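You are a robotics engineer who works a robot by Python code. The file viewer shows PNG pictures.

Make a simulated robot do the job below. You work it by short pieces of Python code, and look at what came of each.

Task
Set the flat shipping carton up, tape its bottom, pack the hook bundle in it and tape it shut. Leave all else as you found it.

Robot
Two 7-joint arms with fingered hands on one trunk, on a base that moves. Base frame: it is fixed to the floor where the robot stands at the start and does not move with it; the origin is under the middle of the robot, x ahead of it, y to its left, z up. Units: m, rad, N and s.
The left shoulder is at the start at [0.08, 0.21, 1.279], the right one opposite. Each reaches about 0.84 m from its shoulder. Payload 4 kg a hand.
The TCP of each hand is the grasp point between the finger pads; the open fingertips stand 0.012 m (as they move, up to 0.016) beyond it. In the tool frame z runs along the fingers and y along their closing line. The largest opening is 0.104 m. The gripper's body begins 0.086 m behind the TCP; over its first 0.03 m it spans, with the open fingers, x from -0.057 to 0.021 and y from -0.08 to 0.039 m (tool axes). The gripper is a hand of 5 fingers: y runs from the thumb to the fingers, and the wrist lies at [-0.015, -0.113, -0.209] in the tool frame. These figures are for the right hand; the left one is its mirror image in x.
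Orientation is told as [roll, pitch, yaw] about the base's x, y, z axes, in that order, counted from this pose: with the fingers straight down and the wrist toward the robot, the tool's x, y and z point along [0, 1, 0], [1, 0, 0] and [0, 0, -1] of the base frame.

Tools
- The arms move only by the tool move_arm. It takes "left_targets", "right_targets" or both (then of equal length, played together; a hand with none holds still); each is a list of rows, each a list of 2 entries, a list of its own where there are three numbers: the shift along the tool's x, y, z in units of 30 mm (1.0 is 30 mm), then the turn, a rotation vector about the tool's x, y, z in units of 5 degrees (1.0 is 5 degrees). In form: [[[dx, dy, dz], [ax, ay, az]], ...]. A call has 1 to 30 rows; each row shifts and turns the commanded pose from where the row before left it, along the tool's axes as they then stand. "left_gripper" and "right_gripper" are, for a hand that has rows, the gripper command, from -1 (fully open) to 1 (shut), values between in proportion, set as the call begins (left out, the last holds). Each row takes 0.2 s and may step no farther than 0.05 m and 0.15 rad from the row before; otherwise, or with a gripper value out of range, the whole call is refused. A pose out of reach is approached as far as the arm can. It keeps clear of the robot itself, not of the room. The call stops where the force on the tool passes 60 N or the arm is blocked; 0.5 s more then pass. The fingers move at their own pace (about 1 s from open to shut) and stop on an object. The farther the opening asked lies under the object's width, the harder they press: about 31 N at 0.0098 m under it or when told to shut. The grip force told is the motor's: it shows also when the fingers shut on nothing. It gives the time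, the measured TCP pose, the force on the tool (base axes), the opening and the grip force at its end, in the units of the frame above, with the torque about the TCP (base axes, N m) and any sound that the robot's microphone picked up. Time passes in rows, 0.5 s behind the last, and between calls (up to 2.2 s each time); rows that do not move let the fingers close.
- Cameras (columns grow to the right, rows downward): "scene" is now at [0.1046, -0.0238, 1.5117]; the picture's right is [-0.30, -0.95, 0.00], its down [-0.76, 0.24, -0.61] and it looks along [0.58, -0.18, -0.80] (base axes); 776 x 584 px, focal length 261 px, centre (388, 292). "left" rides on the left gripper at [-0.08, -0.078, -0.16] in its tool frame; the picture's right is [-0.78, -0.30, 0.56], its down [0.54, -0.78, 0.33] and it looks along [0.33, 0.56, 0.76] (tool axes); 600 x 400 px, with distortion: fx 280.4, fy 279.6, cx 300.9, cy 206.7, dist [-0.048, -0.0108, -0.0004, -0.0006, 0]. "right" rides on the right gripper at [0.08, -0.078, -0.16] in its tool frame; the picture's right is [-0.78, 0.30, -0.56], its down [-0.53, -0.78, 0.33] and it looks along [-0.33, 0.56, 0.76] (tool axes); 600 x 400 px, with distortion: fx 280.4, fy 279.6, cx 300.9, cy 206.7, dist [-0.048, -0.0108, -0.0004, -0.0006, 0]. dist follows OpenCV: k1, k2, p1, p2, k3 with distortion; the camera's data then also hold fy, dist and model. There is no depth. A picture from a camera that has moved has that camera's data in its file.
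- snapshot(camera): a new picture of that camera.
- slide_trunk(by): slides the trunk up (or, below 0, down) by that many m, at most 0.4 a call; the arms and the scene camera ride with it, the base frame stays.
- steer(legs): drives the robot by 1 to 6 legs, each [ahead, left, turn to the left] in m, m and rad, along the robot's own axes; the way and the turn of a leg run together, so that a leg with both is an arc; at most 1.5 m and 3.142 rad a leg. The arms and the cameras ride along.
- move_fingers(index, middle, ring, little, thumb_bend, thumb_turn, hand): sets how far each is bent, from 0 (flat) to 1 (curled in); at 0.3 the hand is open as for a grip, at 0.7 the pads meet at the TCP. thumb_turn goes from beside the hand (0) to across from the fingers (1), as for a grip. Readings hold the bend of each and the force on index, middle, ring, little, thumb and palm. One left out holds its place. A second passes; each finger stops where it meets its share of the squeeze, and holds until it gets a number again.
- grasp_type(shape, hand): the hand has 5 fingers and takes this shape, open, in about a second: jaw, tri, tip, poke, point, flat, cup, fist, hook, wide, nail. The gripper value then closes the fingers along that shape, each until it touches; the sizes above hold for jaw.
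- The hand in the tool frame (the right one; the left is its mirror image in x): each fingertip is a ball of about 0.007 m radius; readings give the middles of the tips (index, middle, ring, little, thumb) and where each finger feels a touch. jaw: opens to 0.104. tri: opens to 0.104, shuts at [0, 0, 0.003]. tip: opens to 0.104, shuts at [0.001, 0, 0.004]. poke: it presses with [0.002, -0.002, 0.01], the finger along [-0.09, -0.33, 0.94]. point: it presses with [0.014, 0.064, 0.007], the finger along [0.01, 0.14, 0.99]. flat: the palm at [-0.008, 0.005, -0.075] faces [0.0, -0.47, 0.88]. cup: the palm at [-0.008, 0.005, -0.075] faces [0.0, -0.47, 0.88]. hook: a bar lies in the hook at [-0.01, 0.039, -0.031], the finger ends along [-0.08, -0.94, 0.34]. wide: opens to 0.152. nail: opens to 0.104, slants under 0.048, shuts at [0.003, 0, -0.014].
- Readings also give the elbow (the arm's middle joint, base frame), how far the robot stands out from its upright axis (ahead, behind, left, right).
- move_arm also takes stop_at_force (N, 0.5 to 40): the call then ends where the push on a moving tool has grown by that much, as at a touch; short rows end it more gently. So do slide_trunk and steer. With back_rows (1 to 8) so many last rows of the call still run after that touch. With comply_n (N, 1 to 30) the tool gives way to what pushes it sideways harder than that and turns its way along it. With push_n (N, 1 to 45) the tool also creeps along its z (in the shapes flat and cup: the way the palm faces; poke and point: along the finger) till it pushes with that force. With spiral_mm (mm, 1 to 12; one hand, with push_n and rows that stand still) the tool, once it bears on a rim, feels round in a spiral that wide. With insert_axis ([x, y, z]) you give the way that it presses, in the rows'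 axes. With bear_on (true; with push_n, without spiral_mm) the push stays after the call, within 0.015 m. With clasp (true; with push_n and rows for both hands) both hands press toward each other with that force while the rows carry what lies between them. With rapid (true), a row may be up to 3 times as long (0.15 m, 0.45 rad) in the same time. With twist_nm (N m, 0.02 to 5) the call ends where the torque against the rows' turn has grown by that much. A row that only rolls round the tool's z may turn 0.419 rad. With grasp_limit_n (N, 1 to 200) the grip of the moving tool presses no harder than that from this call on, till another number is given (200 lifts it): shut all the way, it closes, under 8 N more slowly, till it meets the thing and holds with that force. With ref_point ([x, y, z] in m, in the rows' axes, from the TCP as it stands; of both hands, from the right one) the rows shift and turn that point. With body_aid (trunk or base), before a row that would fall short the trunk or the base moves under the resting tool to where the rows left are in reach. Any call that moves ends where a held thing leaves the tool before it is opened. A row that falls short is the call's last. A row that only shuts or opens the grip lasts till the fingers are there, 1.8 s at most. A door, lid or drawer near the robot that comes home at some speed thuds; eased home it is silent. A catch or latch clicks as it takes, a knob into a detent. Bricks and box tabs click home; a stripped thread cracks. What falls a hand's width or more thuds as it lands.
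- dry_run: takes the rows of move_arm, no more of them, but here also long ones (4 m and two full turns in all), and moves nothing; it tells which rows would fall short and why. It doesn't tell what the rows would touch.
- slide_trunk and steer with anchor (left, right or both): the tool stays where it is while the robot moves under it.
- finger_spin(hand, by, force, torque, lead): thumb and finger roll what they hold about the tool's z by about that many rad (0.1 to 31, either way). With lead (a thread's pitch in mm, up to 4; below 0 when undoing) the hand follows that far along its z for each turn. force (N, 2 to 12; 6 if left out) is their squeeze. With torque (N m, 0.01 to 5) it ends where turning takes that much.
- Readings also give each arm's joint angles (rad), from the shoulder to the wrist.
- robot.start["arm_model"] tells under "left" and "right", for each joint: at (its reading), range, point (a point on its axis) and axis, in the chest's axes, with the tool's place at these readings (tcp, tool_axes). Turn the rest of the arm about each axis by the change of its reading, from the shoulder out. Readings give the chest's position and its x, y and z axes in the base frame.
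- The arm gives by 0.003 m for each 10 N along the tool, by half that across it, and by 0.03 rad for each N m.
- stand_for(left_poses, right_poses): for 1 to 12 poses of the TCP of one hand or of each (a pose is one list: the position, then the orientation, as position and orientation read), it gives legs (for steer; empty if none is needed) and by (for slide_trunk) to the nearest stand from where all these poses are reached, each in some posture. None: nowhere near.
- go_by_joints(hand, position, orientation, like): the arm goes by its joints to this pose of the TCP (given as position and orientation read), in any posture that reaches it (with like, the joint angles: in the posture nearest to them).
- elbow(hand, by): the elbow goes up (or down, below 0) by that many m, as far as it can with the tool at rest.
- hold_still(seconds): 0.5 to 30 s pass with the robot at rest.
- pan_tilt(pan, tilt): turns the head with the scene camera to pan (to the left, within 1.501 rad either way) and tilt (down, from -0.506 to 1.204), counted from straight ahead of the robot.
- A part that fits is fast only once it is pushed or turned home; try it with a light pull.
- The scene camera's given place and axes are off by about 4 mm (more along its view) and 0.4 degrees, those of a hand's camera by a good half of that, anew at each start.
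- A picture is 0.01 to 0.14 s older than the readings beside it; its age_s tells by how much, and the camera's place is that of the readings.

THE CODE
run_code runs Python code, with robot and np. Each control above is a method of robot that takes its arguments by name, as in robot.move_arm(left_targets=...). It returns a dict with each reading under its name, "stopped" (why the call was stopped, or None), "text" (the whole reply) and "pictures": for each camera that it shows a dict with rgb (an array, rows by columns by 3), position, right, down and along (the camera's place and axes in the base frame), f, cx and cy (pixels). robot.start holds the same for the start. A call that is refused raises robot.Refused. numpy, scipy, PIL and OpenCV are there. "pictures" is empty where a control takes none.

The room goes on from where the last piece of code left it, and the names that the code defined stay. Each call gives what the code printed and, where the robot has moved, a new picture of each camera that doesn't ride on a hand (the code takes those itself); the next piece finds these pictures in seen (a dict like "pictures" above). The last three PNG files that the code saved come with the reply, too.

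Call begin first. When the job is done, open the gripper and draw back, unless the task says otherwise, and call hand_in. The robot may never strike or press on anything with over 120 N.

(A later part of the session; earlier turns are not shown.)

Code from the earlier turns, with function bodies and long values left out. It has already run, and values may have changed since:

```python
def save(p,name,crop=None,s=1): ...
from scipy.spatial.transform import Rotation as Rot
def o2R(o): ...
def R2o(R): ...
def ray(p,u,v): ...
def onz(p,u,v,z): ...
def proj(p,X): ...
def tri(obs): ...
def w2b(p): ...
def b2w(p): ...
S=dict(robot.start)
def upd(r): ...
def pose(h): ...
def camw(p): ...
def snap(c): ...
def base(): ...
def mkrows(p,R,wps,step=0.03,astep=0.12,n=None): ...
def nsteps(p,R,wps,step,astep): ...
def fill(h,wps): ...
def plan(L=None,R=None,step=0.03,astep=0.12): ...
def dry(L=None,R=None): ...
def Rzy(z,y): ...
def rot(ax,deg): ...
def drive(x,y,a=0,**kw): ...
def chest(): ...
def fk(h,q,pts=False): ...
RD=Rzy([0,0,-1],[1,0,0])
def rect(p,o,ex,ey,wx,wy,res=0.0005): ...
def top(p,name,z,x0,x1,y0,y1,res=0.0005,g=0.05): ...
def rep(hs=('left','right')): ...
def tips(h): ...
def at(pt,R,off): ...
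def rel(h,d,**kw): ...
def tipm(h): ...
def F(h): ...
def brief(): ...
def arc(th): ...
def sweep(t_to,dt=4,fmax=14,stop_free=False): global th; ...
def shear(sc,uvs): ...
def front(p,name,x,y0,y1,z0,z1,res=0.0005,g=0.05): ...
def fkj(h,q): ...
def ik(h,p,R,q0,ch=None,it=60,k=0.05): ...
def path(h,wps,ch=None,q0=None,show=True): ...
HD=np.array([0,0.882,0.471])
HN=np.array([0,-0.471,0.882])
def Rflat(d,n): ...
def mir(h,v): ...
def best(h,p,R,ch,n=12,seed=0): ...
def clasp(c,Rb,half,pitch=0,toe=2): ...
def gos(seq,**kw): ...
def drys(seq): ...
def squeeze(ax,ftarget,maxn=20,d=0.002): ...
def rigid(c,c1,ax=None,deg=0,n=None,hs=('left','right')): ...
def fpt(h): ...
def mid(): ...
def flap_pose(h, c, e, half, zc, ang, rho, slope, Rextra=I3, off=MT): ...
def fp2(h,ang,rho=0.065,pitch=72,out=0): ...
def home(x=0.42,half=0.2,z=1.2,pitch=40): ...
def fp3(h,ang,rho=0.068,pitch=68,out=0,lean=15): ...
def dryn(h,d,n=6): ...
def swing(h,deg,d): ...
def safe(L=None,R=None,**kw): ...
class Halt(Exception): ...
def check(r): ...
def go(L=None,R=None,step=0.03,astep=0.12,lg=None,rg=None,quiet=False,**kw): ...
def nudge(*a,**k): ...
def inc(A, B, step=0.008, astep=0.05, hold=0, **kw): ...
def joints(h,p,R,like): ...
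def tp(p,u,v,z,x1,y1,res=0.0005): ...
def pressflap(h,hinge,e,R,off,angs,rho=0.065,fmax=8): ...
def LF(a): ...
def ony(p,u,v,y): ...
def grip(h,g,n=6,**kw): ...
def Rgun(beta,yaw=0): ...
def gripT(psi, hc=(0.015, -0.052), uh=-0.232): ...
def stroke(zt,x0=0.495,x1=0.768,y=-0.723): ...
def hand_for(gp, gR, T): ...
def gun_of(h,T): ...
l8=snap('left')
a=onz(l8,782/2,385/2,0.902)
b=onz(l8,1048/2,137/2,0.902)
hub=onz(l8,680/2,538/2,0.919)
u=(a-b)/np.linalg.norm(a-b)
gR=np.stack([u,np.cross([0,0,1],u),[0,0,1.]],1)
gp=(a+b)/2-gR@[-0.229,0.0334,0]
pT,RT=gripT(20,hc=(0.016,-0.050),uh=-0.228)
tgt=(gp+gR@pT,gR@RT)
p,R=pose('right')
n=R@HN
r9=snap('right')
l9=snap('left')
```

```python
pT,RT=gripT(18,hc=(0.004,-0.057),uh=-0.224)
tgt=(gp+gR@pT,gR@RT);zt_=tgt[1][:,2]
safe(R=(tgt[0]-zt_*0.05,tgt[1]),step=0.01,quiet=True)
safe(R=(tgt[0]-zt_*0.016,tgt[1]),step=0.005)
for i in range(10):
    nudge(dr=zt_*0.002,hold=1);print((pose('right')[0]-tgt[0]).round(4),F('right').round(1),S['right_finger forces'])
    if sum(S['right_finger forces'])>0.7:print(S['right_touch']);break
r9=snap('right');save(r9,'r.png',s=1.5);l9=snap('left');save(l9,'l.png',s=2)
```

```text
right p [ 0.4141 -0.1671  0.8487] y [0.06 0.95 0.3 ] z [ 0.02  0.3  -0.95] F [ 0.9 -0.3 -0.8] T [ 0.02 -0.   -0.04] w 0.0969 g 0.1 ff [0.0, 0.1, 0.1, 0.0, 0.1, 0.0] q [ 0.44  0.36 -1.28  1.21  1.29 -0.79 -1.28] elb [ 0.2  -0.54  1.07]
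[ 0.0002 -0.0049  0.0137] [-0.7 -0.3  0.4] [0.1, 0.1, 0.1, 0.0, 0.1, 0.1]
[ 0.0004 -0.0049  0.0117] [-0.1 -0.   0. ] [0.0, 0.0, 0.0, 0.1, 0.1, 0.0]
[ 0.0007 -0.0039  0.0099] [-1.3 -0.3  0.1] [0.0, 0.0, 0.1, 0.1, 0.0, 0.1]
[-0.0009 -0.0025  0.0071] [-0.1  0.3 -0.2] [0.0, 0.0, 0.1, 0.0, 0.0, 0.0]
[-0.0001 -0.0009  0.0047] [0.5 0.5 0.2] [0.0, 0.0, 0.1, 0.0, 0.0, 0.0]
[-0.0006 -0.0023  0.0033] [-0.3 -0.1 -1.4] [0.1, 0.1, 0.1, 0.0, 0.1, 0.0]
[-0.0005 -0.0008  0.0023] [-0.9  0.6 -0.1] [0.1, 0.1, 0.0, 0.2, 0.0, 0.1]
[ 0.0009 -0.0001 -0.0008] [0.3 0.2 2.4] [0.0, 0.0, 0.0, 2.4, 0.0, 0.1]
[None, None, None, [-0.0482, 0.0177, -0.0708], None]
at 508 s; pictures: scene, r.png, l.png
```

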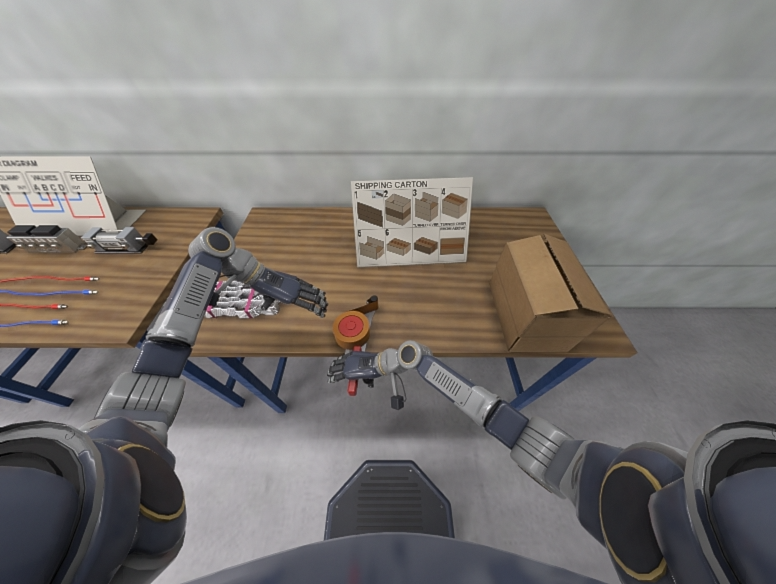

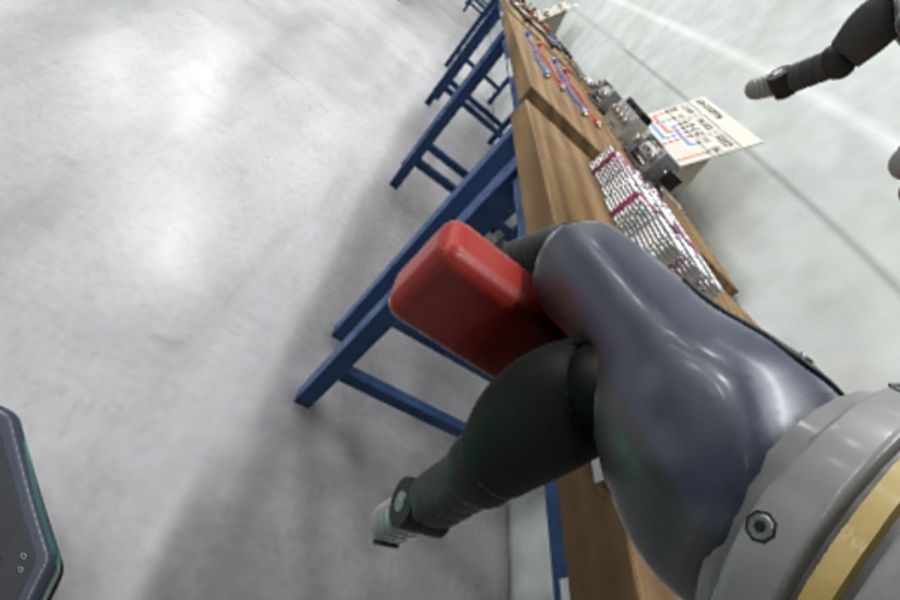

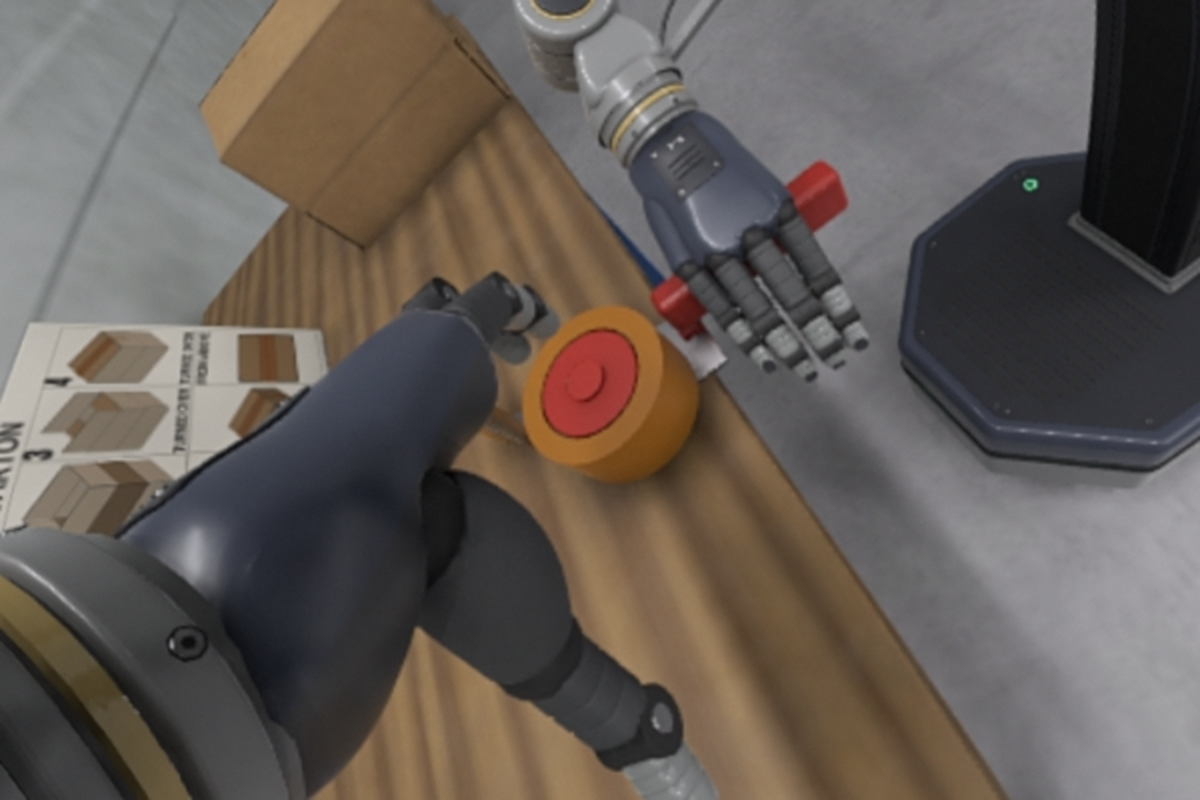

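```python
def fing(h='right'):
    print(S[h+'_bend'],S[h+'_finger forces'],'F',F(h).round(1),'T',b2w(S[h+'_wrist_torque']).round(2),'\n   tips',S[h+'_fingertips'],'\n   touch',S.get(h+'_touch') if sum(S[h+'_finger forces'])>0.6 else None)
nudge(dr=tgt[1][:,1]*0.005-zt_*0.001)
for bnd in(0.55,0.75,1.0):
    upd(robot.move_fingers(hand='right',index=bnd,middle=bnd,ring=bnd,little=bnd,thumb_bend=min(bnd,0.6)));fing()
r9=snap('right');save(r9,'r.png',s=1.5);l9=snap('left');save(l9,'l.png',s=2)
```

```text
[0.51, 0.55, 0.55, 0.55, 0.54, 0.98] [0.1, 0.0, 0.1, 0.0, 0.0, 0.0] F [-0.2 -0.4 -0.4] T [ 0.01  0.01 -0.02] 
   tips [[0.0057, 0.0299, 0.0049], [-0.0107, 0.0253, 0.0035], [-0.0275, 0.027, 0.0001], [-0.0432, 0.0293, -0.0117], [0.0049, -0.0284, 0.0025]] 
   touch None
[0.75, 0.75, 0.75, 0.78, 0.6, 0.98] [0.0, 0.0, 0.1, 0.0, 0.0, 0.0] F [-0.1  0.6 -0.8] T [0.01 0.01 0.  ] 
   tips [[0.0052, -0.004, -0.0032], [-0.011, -0.0024, -0.0047], [-0.0258, -0.0029, -0.0085], [-0.0344, -0.007, -0.0221], [0.0056, -0.0209, 0.0031]] 
   touch None
[0.84, 0.91, 0.91, 0.9, 0.52, 1.0] [0.0, 0.0, 0.0, 4.5, 3.2, 1.3] F [0.6 0.9 0.7] T [0.08 0.17 0.12] 
   tips [[0.0038, -0.0169, -0.0241], [-0.0098, -0.0176, -0.0388], [-0.0227, -0.0234, -0.0445], [-0.032, -0.0242, -0.0469], [-0.0015, -0.0197, 0.0016]] 
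   touch [None, None, None, [-0.0381, -0.0084, -0.0466], [0.0034, -0.0212, -0.0649]]
at 515 s; pictures: scene, r.png, l.png
```

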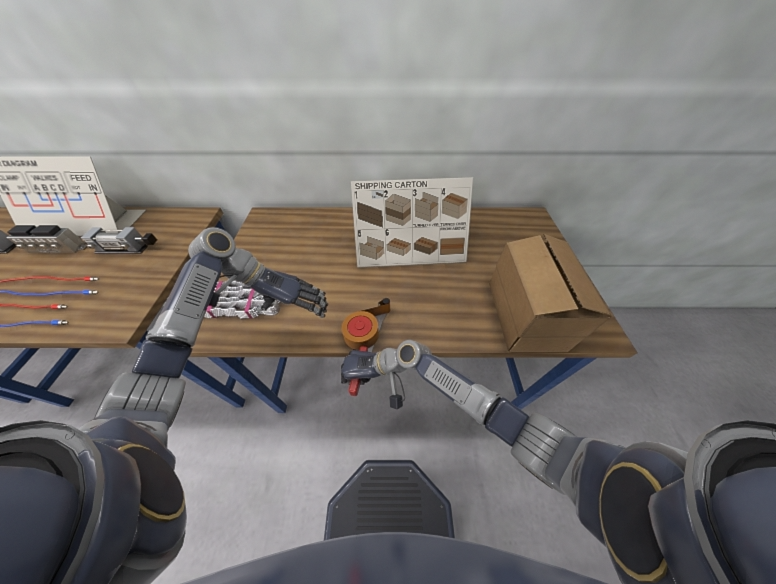

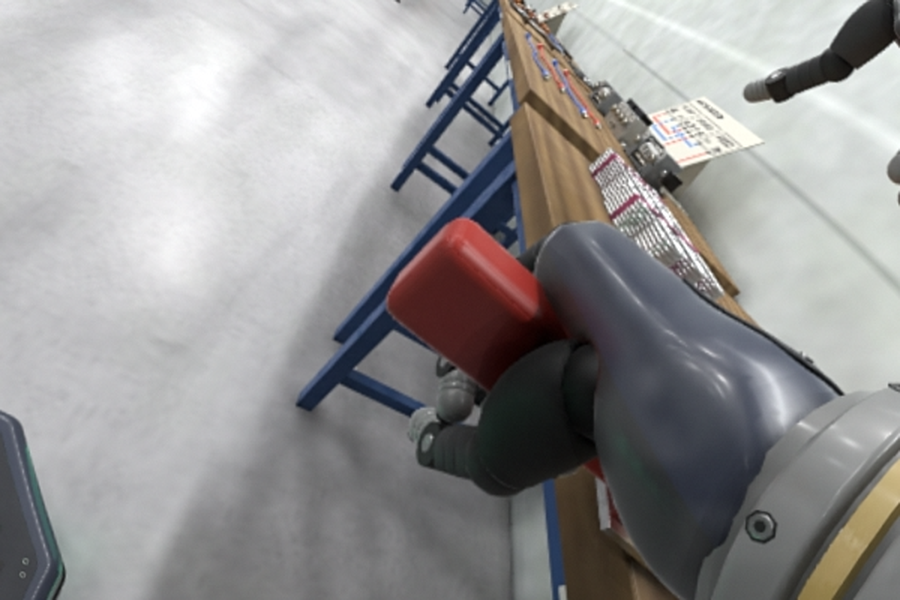

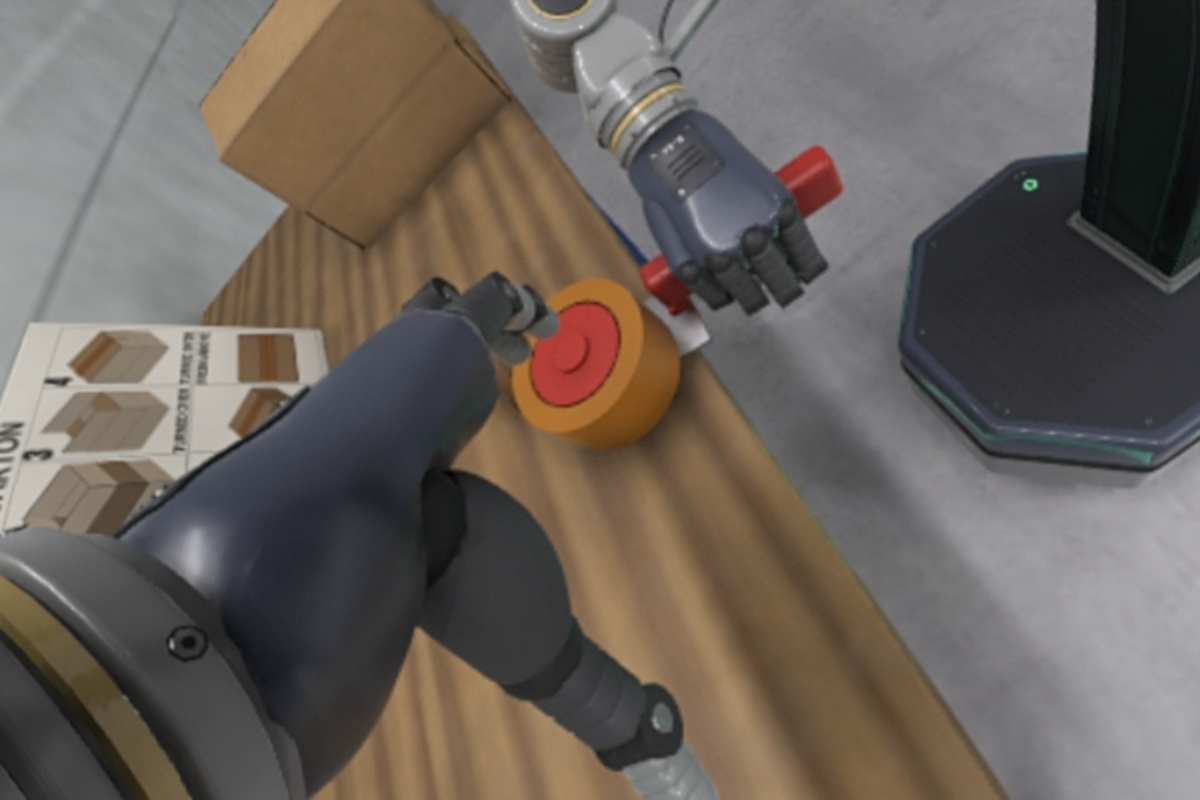

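```python
upd(robot.hold_still(seconds=1.5));fing()
upd(robot.move_fingers(hand='right',index=1,middle=1,ring=1,little=1));fing()
upd(robot.hold_still(seconds=1.5));fing()
print(S['right_grasp_force'])
r9=snap('right');save(r9,'r.png',s=1.5);l9=snap('left');save(l9,'l.png',s=2)
```

```text
[0.85, 0.91, 0.91, 0.9, 0.51, 1.0] [0.0, 0.1, 0.0, 4.3, 3.5, 1.4] F [-0.4  0.5  0.3] T [0.08 0.18 0.04] 
   tips [[0.0036, -0.0174, -0.0247], [-0.0098, -0.0176, -0.0388], [-0.0227, -0.0234, -0.0445], [-0.032, -0.0242, -0.0469], [-0.0015, -0.0197, 0.0016]] 
   touch [None, None, None, [-0.0381, -0.0093, -0.0463], [0.0035, -0.0214, -0.0641]]
[0.89, 0.94, 0.92, 0.89, 0.55, 1.0] [0.0, 6.8, 9.6, 0.0, 3.1, 12.9] F [-0.3 -1.3  0.5] T [ 0.06  0.24 -0.05] 
   tips [[0.0038, -0.0168, -0.0358], [-0.0106, -0.0156, -0.0471], [-0.0236, -0.0201, -0.0484], [-0.0326, -0.0195, -0.0468], [-0.0069, -0.0159, 0.0]] 
   touch [None, [-0.0096, -0.0144, -0.0509], [-0.0252, -0.0187, -0.0497], None, [0.0011, -0.0207, -0.0626]]
[0.9, 0.94, 0.92, 0.89, 0.55, 1.0] [0.1, 7.6, 9.5, 0.1, 3.7, 13.8] F [-0.2  0.1 -0.1] T [-0.    0.25 -0.07] 
   tips [[0.0043, -0.0175, -0.0376], [-0.0106, -0.0156, -0.0471], [-0.0236, -0.0201, -0.0484], [-0.0326, -0.0195, -0.0468], [-0.0078, -0.0154, 0.0004]] 
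   touch [None, [-0.0106, -0.0145, -0.0506], [-0.0253, -0.0179, -0.0513], None, [-0.0002, -0.0215, -0.0634]]
17.5
at 519 s; pictures: scene, r.png, l.png
```

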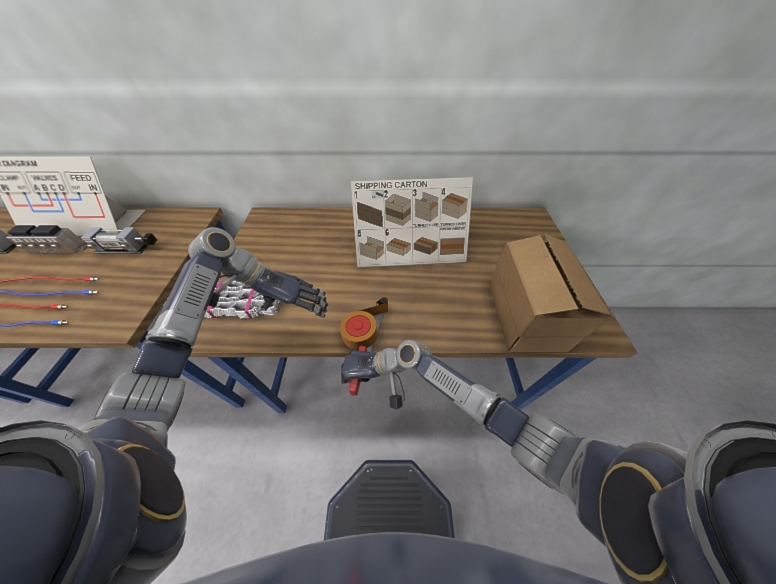

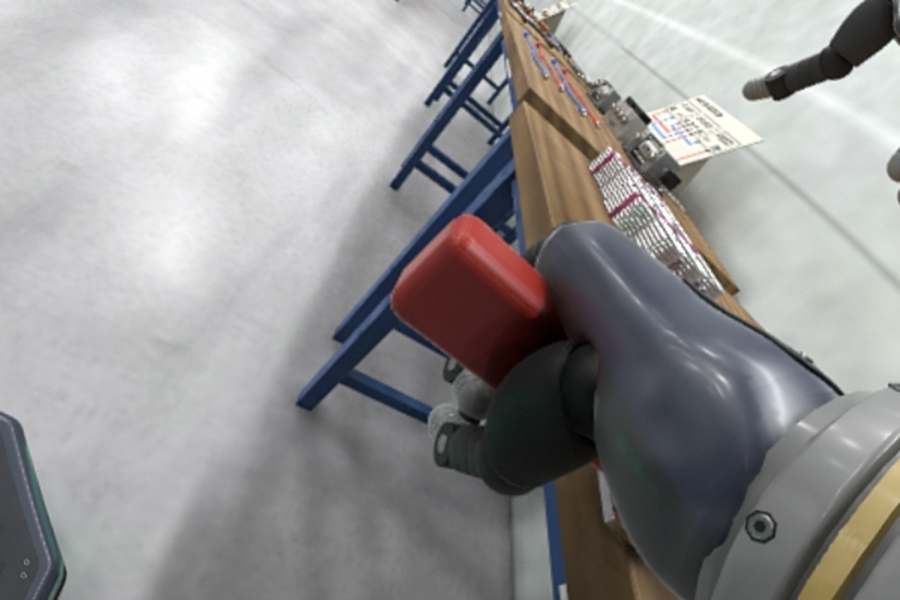

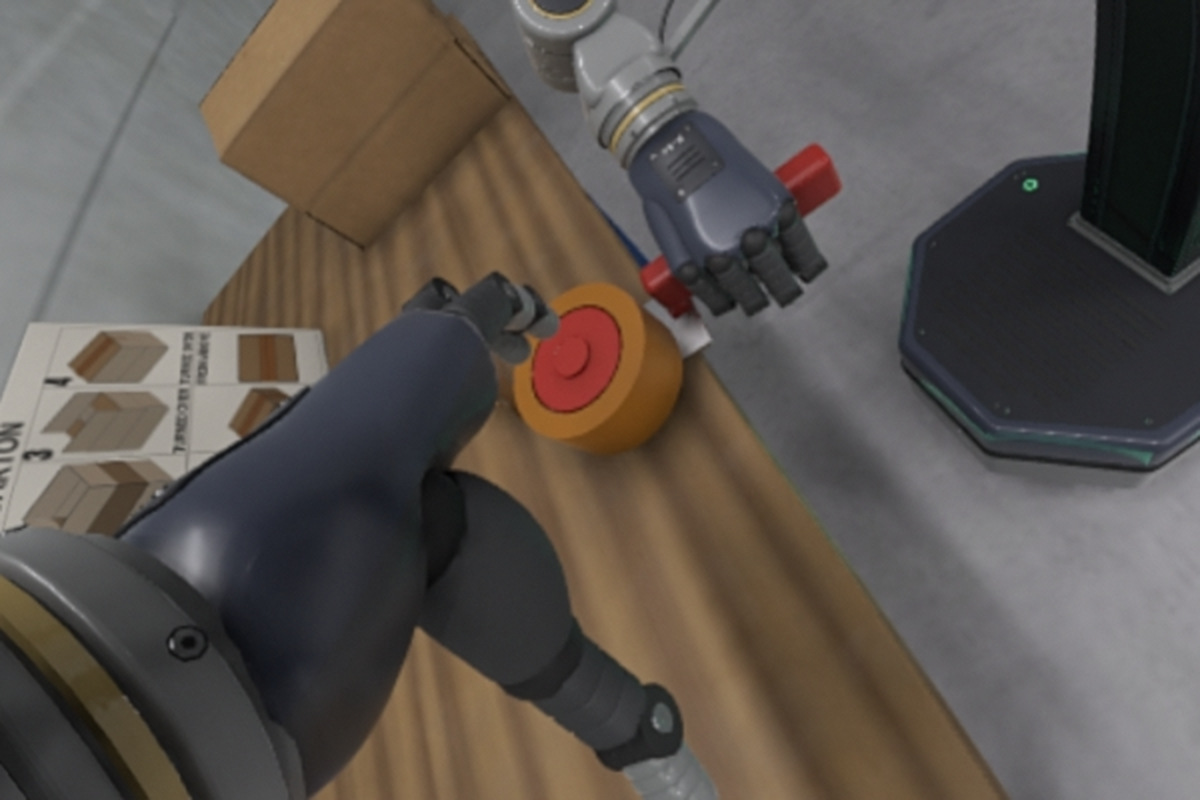

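```python
upd(robot.move_fingers(hand='right',index=1,little=1));fing()
upd(robot.move_fingers(hand='right',index=1));fing()
upd(robot.move_fingers(hand='right',little=1));fing()
upd(robot.hold_still(seconds=1));fing()
r9=snap('right');save(r9,'r.png',s=1.5)
```

```text
[0.94, 0.94, 0.93, 0.91, 0.55, 1.0] [7.2, 6.5, 12.7, 13.3, 4.2, 26.6] F [0.6 0.7 0.1] T [ 0.11  0.36 -0.05] 
   tips [[0.0038, -0.013, -0.0469], [-0.0099, -0.0153, -0.0484], [-0.0229, -0.0199, -0.0486], [-0.0329, -0.019, -0.0484], [-0.0078, -0.0154, 0.0004]] 
   touch [[0.0036, -0.0104, -0.0526], [-0.0098, -0.0139, -0.0517], [-0.0256, -0.0194, -0.0515], [-0.0327, -0.0194, -0.0507], [0.0002, -0.0213, -0.063]]
[0.94, 0.94, 0.93, 0.91, 0.55, 1.0] [10.4, 6.2, 12.5, 13.1, 4.2, 29.1] F [-0.5  0.3  0. ] T [0.06 0.36 0.01] 
   tips [[0.0039, -0.0129, -0.0485], [-0.0099, -0.0153, -0.0484], [-0.0229, -0.0199, -0.0486], [-0.0329, -0.019, -0.0484], [-0.0078, -0.0154, 0.0004]] 
   touch [[0.0045, -0.0108, -0.0522], [-0.01, -0.0138, -0.0518], [-0.0246, -0.0198, -0.0502], [-0.0316, -0.0185, -0.0508], [0.0007, -0.0211, -0.0633]]
[0.94, 0.94, 0.93, 0.91, 0.55, 1.0] [10.3, 6.3, 11.3, 13.2, 3.9, 29.9] F [-0.  -0.7  0.4] T [ 0.06  0.35 -0.03] 
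   tips [[0.0039, -0.0129, -0.0485], [-0.0099, -0.0153, -0.0484], [-0.0229, -0.0199, -0.0486], [-0.034, -0.0195, -0.0484], [-0.0078, -0.0154, 0.0004]] 
   touch [[0.0046, -0.0111, -0.0525], [-0.0098, -0.0141, -0.0525], [-0.0248, -0.019, -0.0517], [-0.0321, -0.0188, -0.0514], [0.0012, -0.0211, -0.064]]
[0.94, 0.94, 0.93, 0.91, 0.55, 1.0] [10.2, 6.3, 11.4, 13.1, 4.0, 29.8] F [-0.  -0.2 -1.4] T [ 0.04  0.34 -0.04] 
   tips [[0.0039, -0.0129, -0.0485], [-0.0099, -0.0153, -0.0484], [-0.0229, -0.0199, -0.0486], [-0.034, -0.0195, -0.0484], [-0.0078, -0.0154, 0.0004]] 
   touch [[0.0039, -0.0107, -0.0524], [-0.0098, -0.0139, -0.0516], [-0.0245, -0.0184, -0.0517], [-0.0325, -0.02, -0.0515], [0.0004, -0.0204, -0.0641]]
at 523 s; pictures: scene, r.png
```

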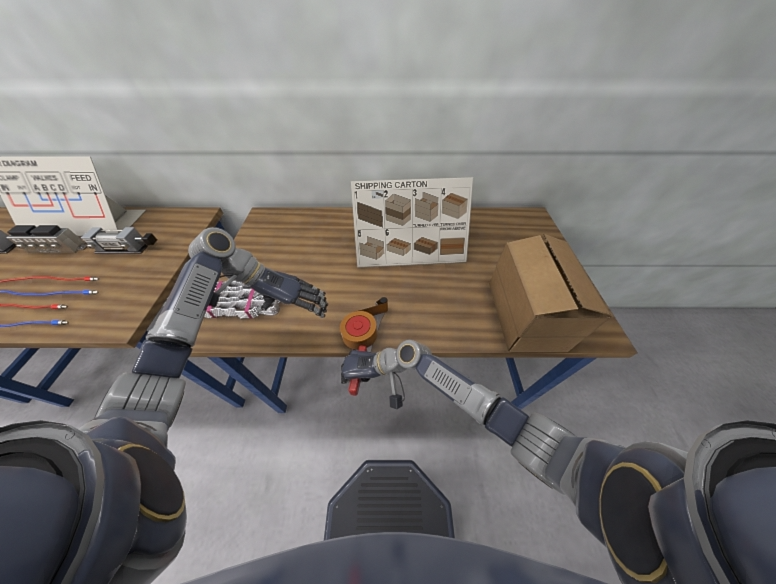

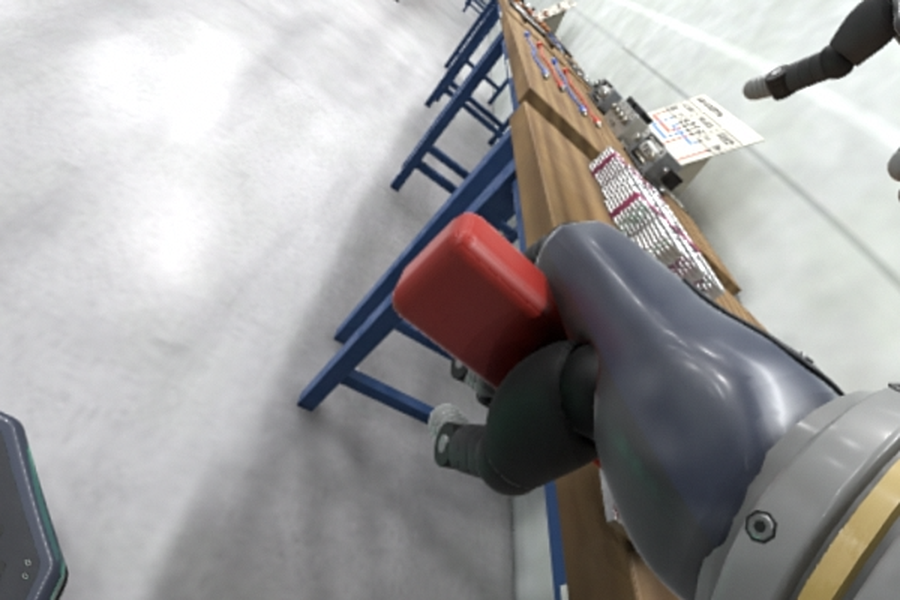

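```python
nudge(dr=[0,0,0.02],n=5,hold=3);fing()
nudge(dr=[0,0,0.08],n=8,hold=3);fing()
l9=snap('left');save(l9,'l.png',s=2);r9=snap('right');save(r9,'r.png',s=1.5)
```

```text
[0.94, 0.94, 0.93, 0.91, 0.55, 1.0] [10.1, 6.4, 11.5, 14.0, 4.2, 29.4] F [-0.3 -0.5 -4.4] T [0.15 0.54 0.02] 
   tips [[0.0039, -0.0129, -0.0485], [-0.0099, -0.0153, -0.0484], [-0.0229, -0.0199, -0.0486], [-0.034, -0.0195, -0.0484], [-0.0078, -0.0154, 0.0004]] 
   touch [[0.0042, -0.0113, -0.0517], [-0.0093, -0.0136, -0.0529], [-0.0244, -0.0194, -0.05], [-0.0314, -0.0196, -0.0512], [0.0013, -0.021, -0.0637]]
[0.94, 0.94, 0.93, 0.91, 0.55, 1.0] [10.0, 6.3, 11.4, 14.0, 4.2, 30.0] F [-0.3  0.2 -4.3] T [ 0.11  0.51 -0.02] 
   tips [[0.0039, -0.0129, -0.0485], [-0.0099, -0.0153, -0.0484], [-0.0229, -0.0199, -0.0486], [-0.034, -0.0195, -0.0484], [-0.0078, -0.0154, 0.0004]] 
   touch [[0.0034, -0.0109, -0.0521], [-0.01, -0.0135, -0.0519], [-0.0254, -0.0191, -0.0513], [-0.0316, -0.0185, -0.0511], [0.0013, -0.0196, -0.0636]]
at 527 s; pictures: scene, l.png, r.png
```

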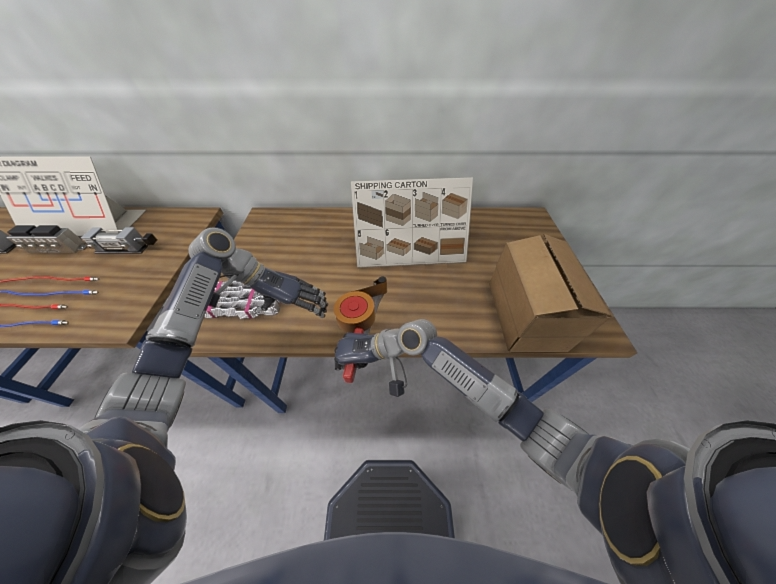

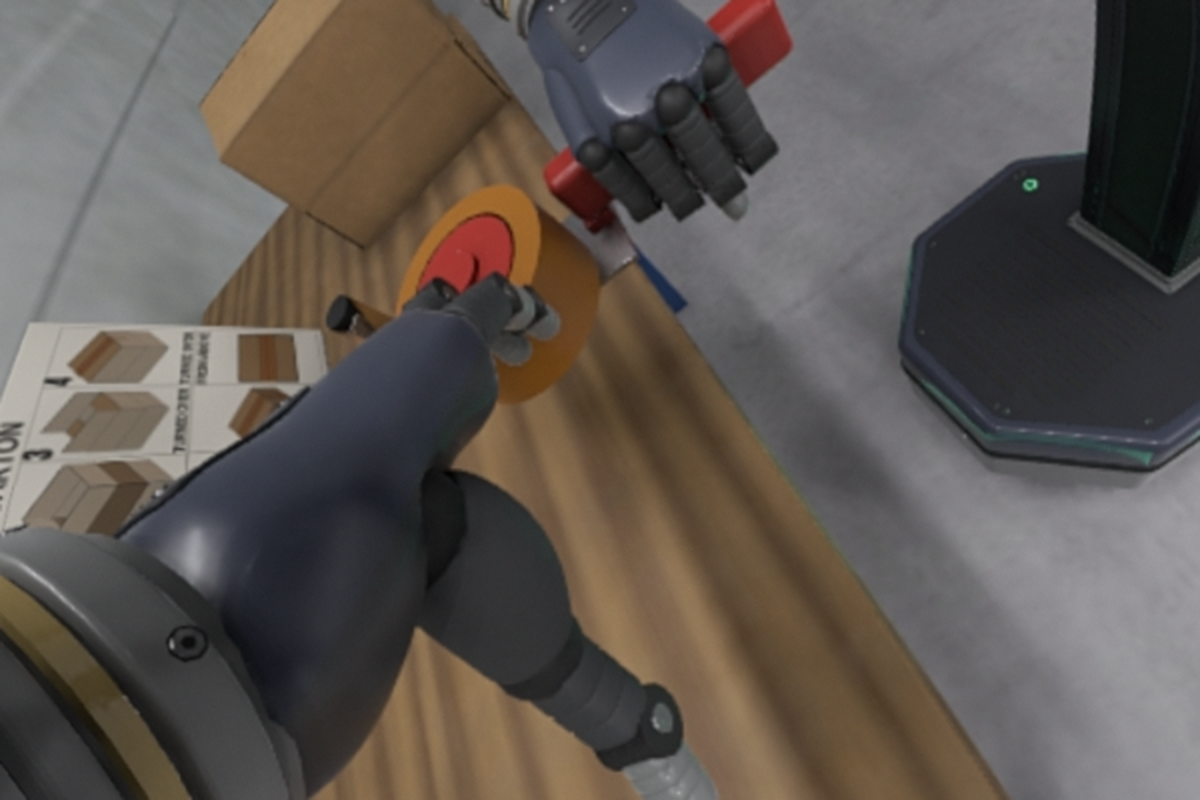

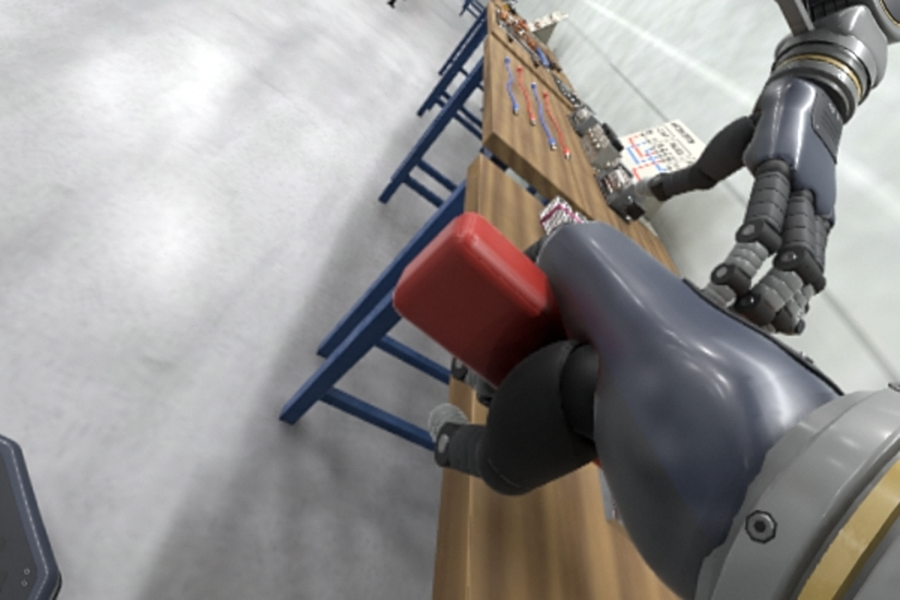

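```python
GINR=(-RT.T@pT,RT.T@rot('z',-6))
upd(robot.slide_trunk(by=0.1))
safe(L=([0.52,0.02,1.08],None),quiet=True)
p0,R0g=gun_of('right',GINR);print(p0,R0g)
w1=hand_for([0.66,-0.3,1.04],rot('y',40)@rot('z',-10),GINR);w2=hand_for([0.55,-0.3,1.0],Rgun(-10),GINR)
safe(R=[w1,w2],astep=0.07,step=0.02);fing()
sc=snap('scene');l9=snap('left');save(l9,'l.png',s=2)
```

```text
[ 0.6506 -0.2199  1.0909] [[ 0.9858  0.168  -0.0006]
 [-0.168   0.9858  0.0052]
 [ 0.0015 -0.005   1.    ]]
right p [ 0.5288 -0.2443  1.2471] y [ 0.92 -0.3   0.26] z [0.29 0.95 0.09] F [-0.5 -1.2 -4.5] T [ 0.23  0.07 -0.01] w 0.0339 g 38.6 ff [9.8, 6.0, 10.1, 11.6, 3.8, 35.0] q [ 0.71 -0.12 -0.9   1.68  1.92 -0.49 -0.55] elb [ 0.07 -0.46  1.16]
  | right_touch: [[0.0048, -0.0111, -0.0519], [-0.01, -0.0141, -0.0522], [-0.0249, -0.0195, -0.052], [-0.0321, -0.0194, -0.0518], [0.0008, -0.0204, -0.0643]]
[0.94, 0.95, 0.93, 0.91, 0.55, 1.0] [9.8, 6.0, 10.1, 11.6, 3.8, 35.0] F [-0.5 -1.2 -4.5] T [ 0.23  0.07 -0.01] 
   tips [[0.004, -0.0123, -0.0477], [-0.0099, -0.0153, -0.0484], [-0.0229, -0.0199, -0.0486], [-0.0343, -0.019, -0.0497], [-0.0078, -0.0154, 0.0004]] 
   touch [[0.0048, -0.0111, -0.0519], [-0.01, -0.0141, -0.0522], [-0.0249, -0.0195, -0.052], [-0.0321, -0.0194, -0.0518], [0.0008, -0.0204, -0.0643]]
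at 539 s; pictures: scene, l.png
```

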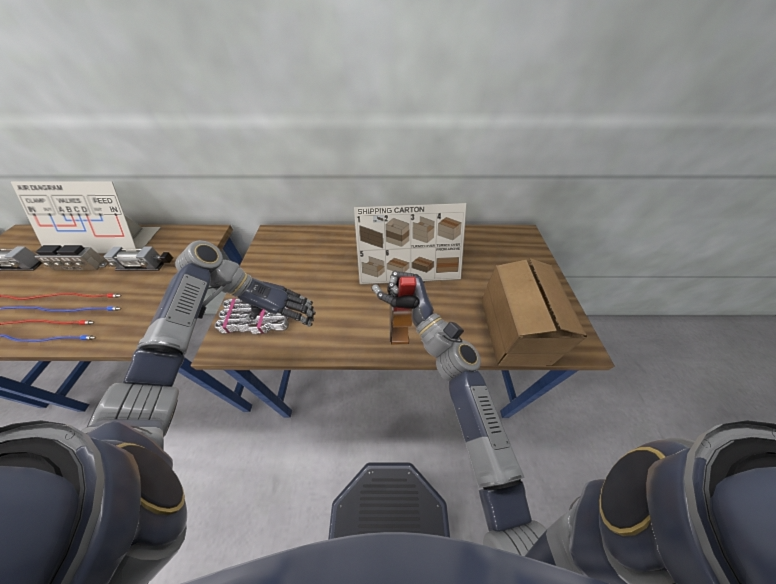

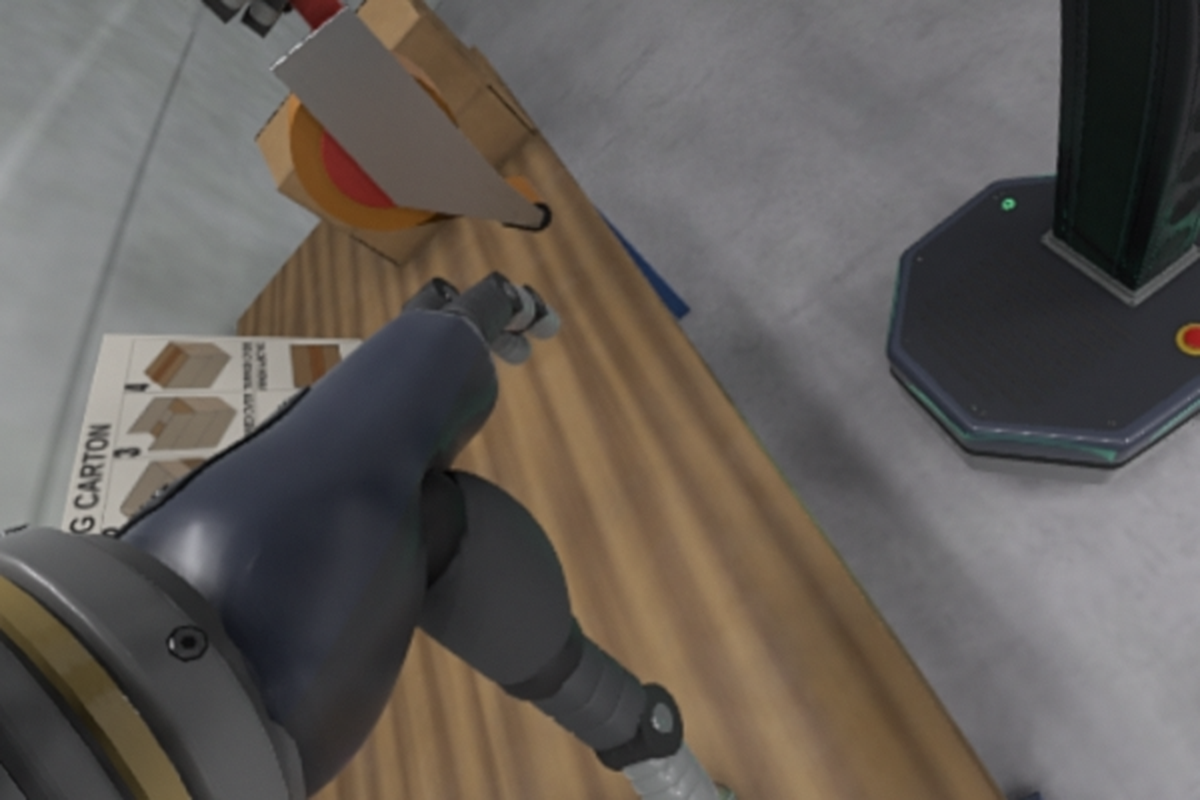

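```python
def intool(p,h='right'):
    t,R=pose(h);q=dict(p);q['position']=R.T@(p['position']-t)
    for k in('right','down','along'): q[k]=R.T@p[k]
    return q
GV=[intool(l9)]
upd(robot.grasp_type(shape='fist',hand='left'))
Rl=rot('z',-62)@rot('y',-30)@RD
safe(L=([0.61,-0.12,1.02],Rl))
def gview(name,s=2):
    p=snap('left');GV.append(intool(p));save(p,name,s=s);print(len(GV)-1,proj(p,gun_of('right',GINR)[0])*s)
gview('a.png')
safe(R=hand_for([0.55,-0.3,1.0],Rgun(-10,50),GINR),quiet=True,astep=0.07);gview('b.png')
safe(R=hand_for([0.55,-0.3,1.02],Rgun(-35,-40),GINR),quiet=True,astep=0.07);gview('c.png');rep('right')
```

```text
left p [ 0.6091 -0.1216  1.0186] y [ 0.41 -0.76  0.5 ] z [ 0.24 -0.44 -0.87] F [-0.1  0.4 -0.2] T [ 0.   -0.05 -0.02] w 0.0 g 0.1 ff [0.0, 0.0, 0.0, 0.0, 0.0, 0.1] q [ 0.65  0.57 -0.71  0.88  1.6  -1.14 -1.64] elb [0.23 0.04 1.19]
  | right_touch: [[0.0039, -0.0105, -0.0524], [-0.0104, -0.0139, -0.0519], [-0.0249, -0.0189, -0.0519], [-0.0316, -0.0192, -0.0523], [0.0015, -0.021, -0.0642]]
1 [[857.5604 226.113 ]]
2 [[858.6245 226.4967]]
3 [[845.0378 185.945 ]]
right p [ 0.4901 -0.177   1.2339] y [ 0.35 -0.7   0.62] z [0.79 0.57 0.2 ] F [ 1.1 -0.4 -4.4] T [0.38 0.05 0.01] w 0.0338 g 39.0 ff [9.9, 6.0, 9.9, 11.3, 4.0, 36.2] q [ 1.4  -1.   -0.91  1.25  2.12 -1.29 -2.08] elb [ 0.06 -0.23  1.3 ]
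  | right_touch: [[0.004, -0.0108, -0.0516], [-0.0095, -0.0139, -0.0519], [-0.0251, -0.0192, -0.052], [-0.0319, -0.0191, -0.0523], [0.0006, -0.0209, -0.0642]]
at 552 s; pictures: scene, a.png, b.png, c.png
```

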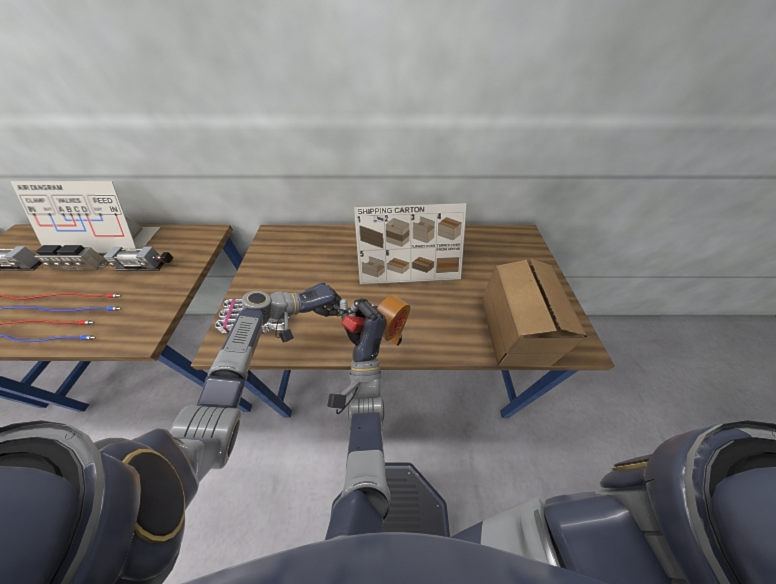

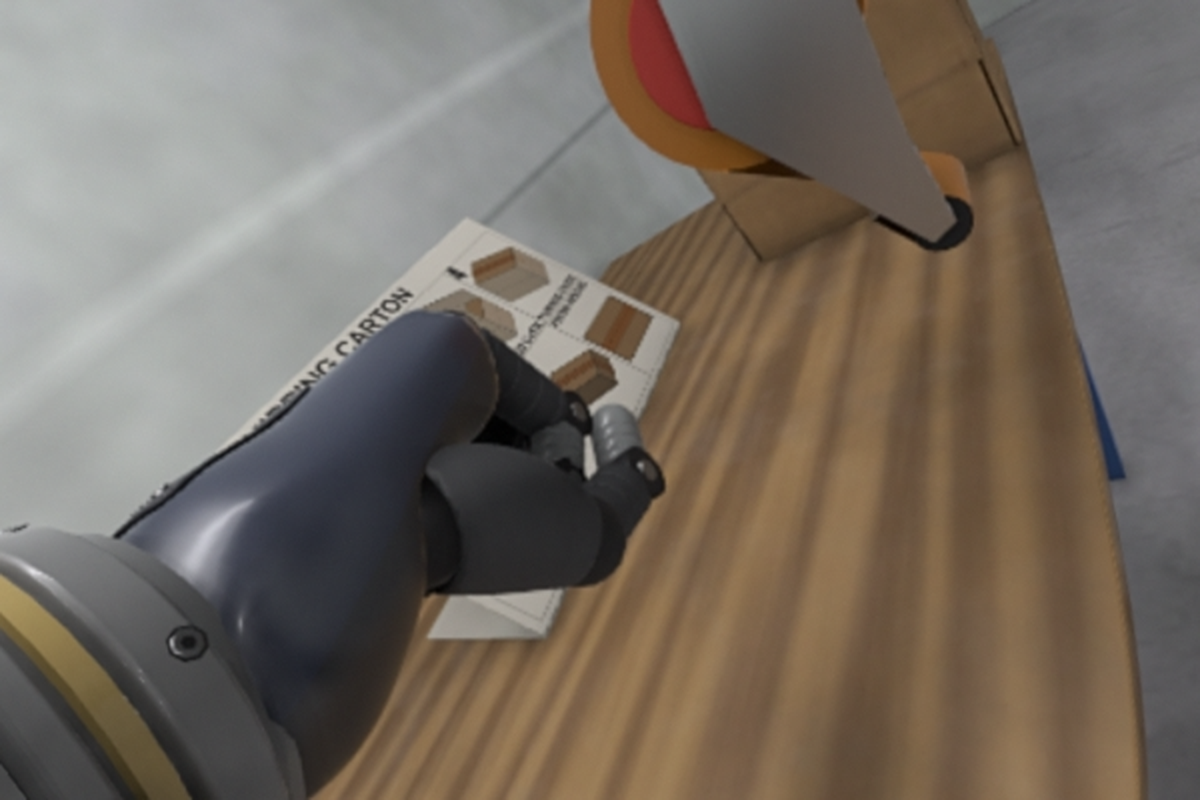

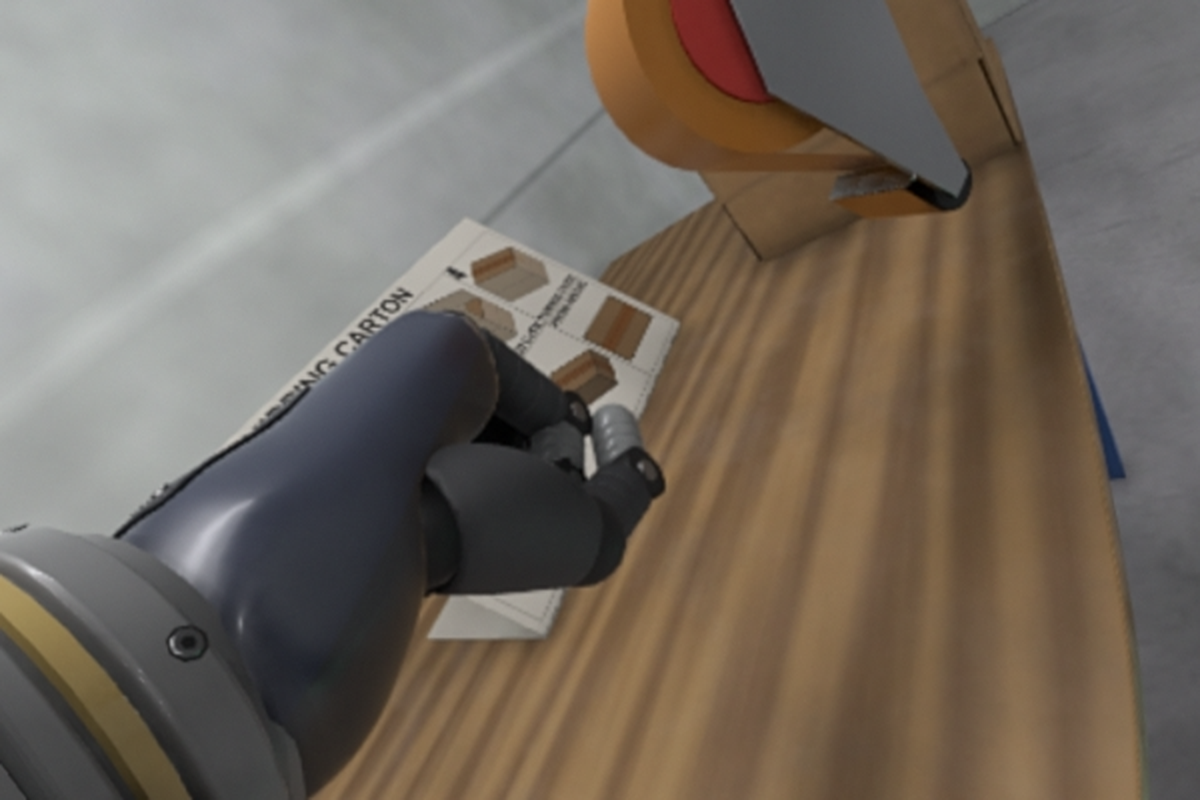

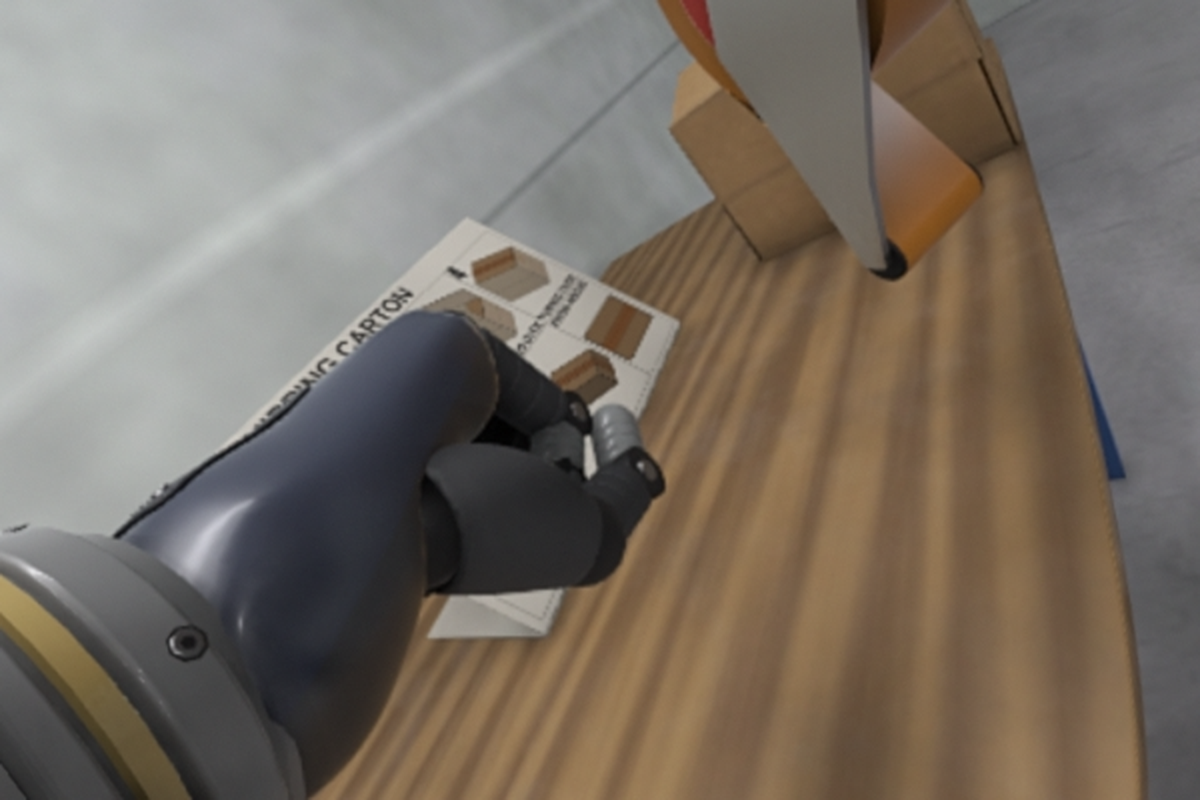

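```python
safe(R=hand_for([0.56,-0.33,0.98],Rgun(-5,5),GINR),astep=0.07)
CL=np.array([[-0.78,-0.30,0.56],[0.54,-0.78,0.33],[0.33,0.56,0.76]]).T;CL=Rot.from_matrix(CL).as_matrix()
def lookfrom(cam,target,R0_,uv=(400,190)):
    d=np.array([(uv[0]-300.9)/280,(uv[1]-206.7)/280,1]);d=R0_@CL@d;d/=np.linalg.norm(d)
    t=np.array(target)-np.array(cam);t/=np.linalg.norm(t);ax=np.cross(d,t)
    R=Rot.from_rotvec(ax/np.linalg.norm(ax)*np.arccos(d@t)).as_matrix()@R0_
    return np.array(cam)-R@np.array([-0.08,-0.078,-0.16]),R
tg=[0.58,-0.31,1.075]
for i,cam in enumerate(([0.5,-0.06,1.1],[0.36,-0.15,1.1],[0.52,-0.1,1.24])):
    w=lookfrom(cam,tg,Rl,(410,150));print(w[0])
    if safe(L=w,quiet=True): gview('abc'[i]+'.png')
```

```text
right p [ 0.557  -0.2745  1.2272] y [ 0.96 -0.22  0.18] z [0.22 0.97 0.06] F [-0.   0.4 -3.8] T [0.25 0.   0.02] w 0.0338 g 37.3 ff [9.7, 5.9, 9.7, 11.2, 4.1, 34.7] q [ 1.68 -0.17 -1.62  1.58  1.6  -0.78 -0.24] elb [ 0.1  -0.43  1.15]
  | right_touch: [[0.0046, -0.0114, -0.051], [-0.0105, -0.014, -0.0519], [-0.0246, -0.0189, -0.0519], [-0.0318, -0.0193, -0.0521], [-0.0007, -0.0198, -0.0641]]
[ 0.6374 -0.1913  1.0556]
4 [[966.0249 448.8458]]
[ 0.5519 -0.1727  1.0729]
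5 [[1017.2897  416.7512]]
[ 0.6382 -0.1875  1.1117]
6 [[917.7051 386.0579]]
at 562 s; pictures: scene, a.png, b.png, c.png
```

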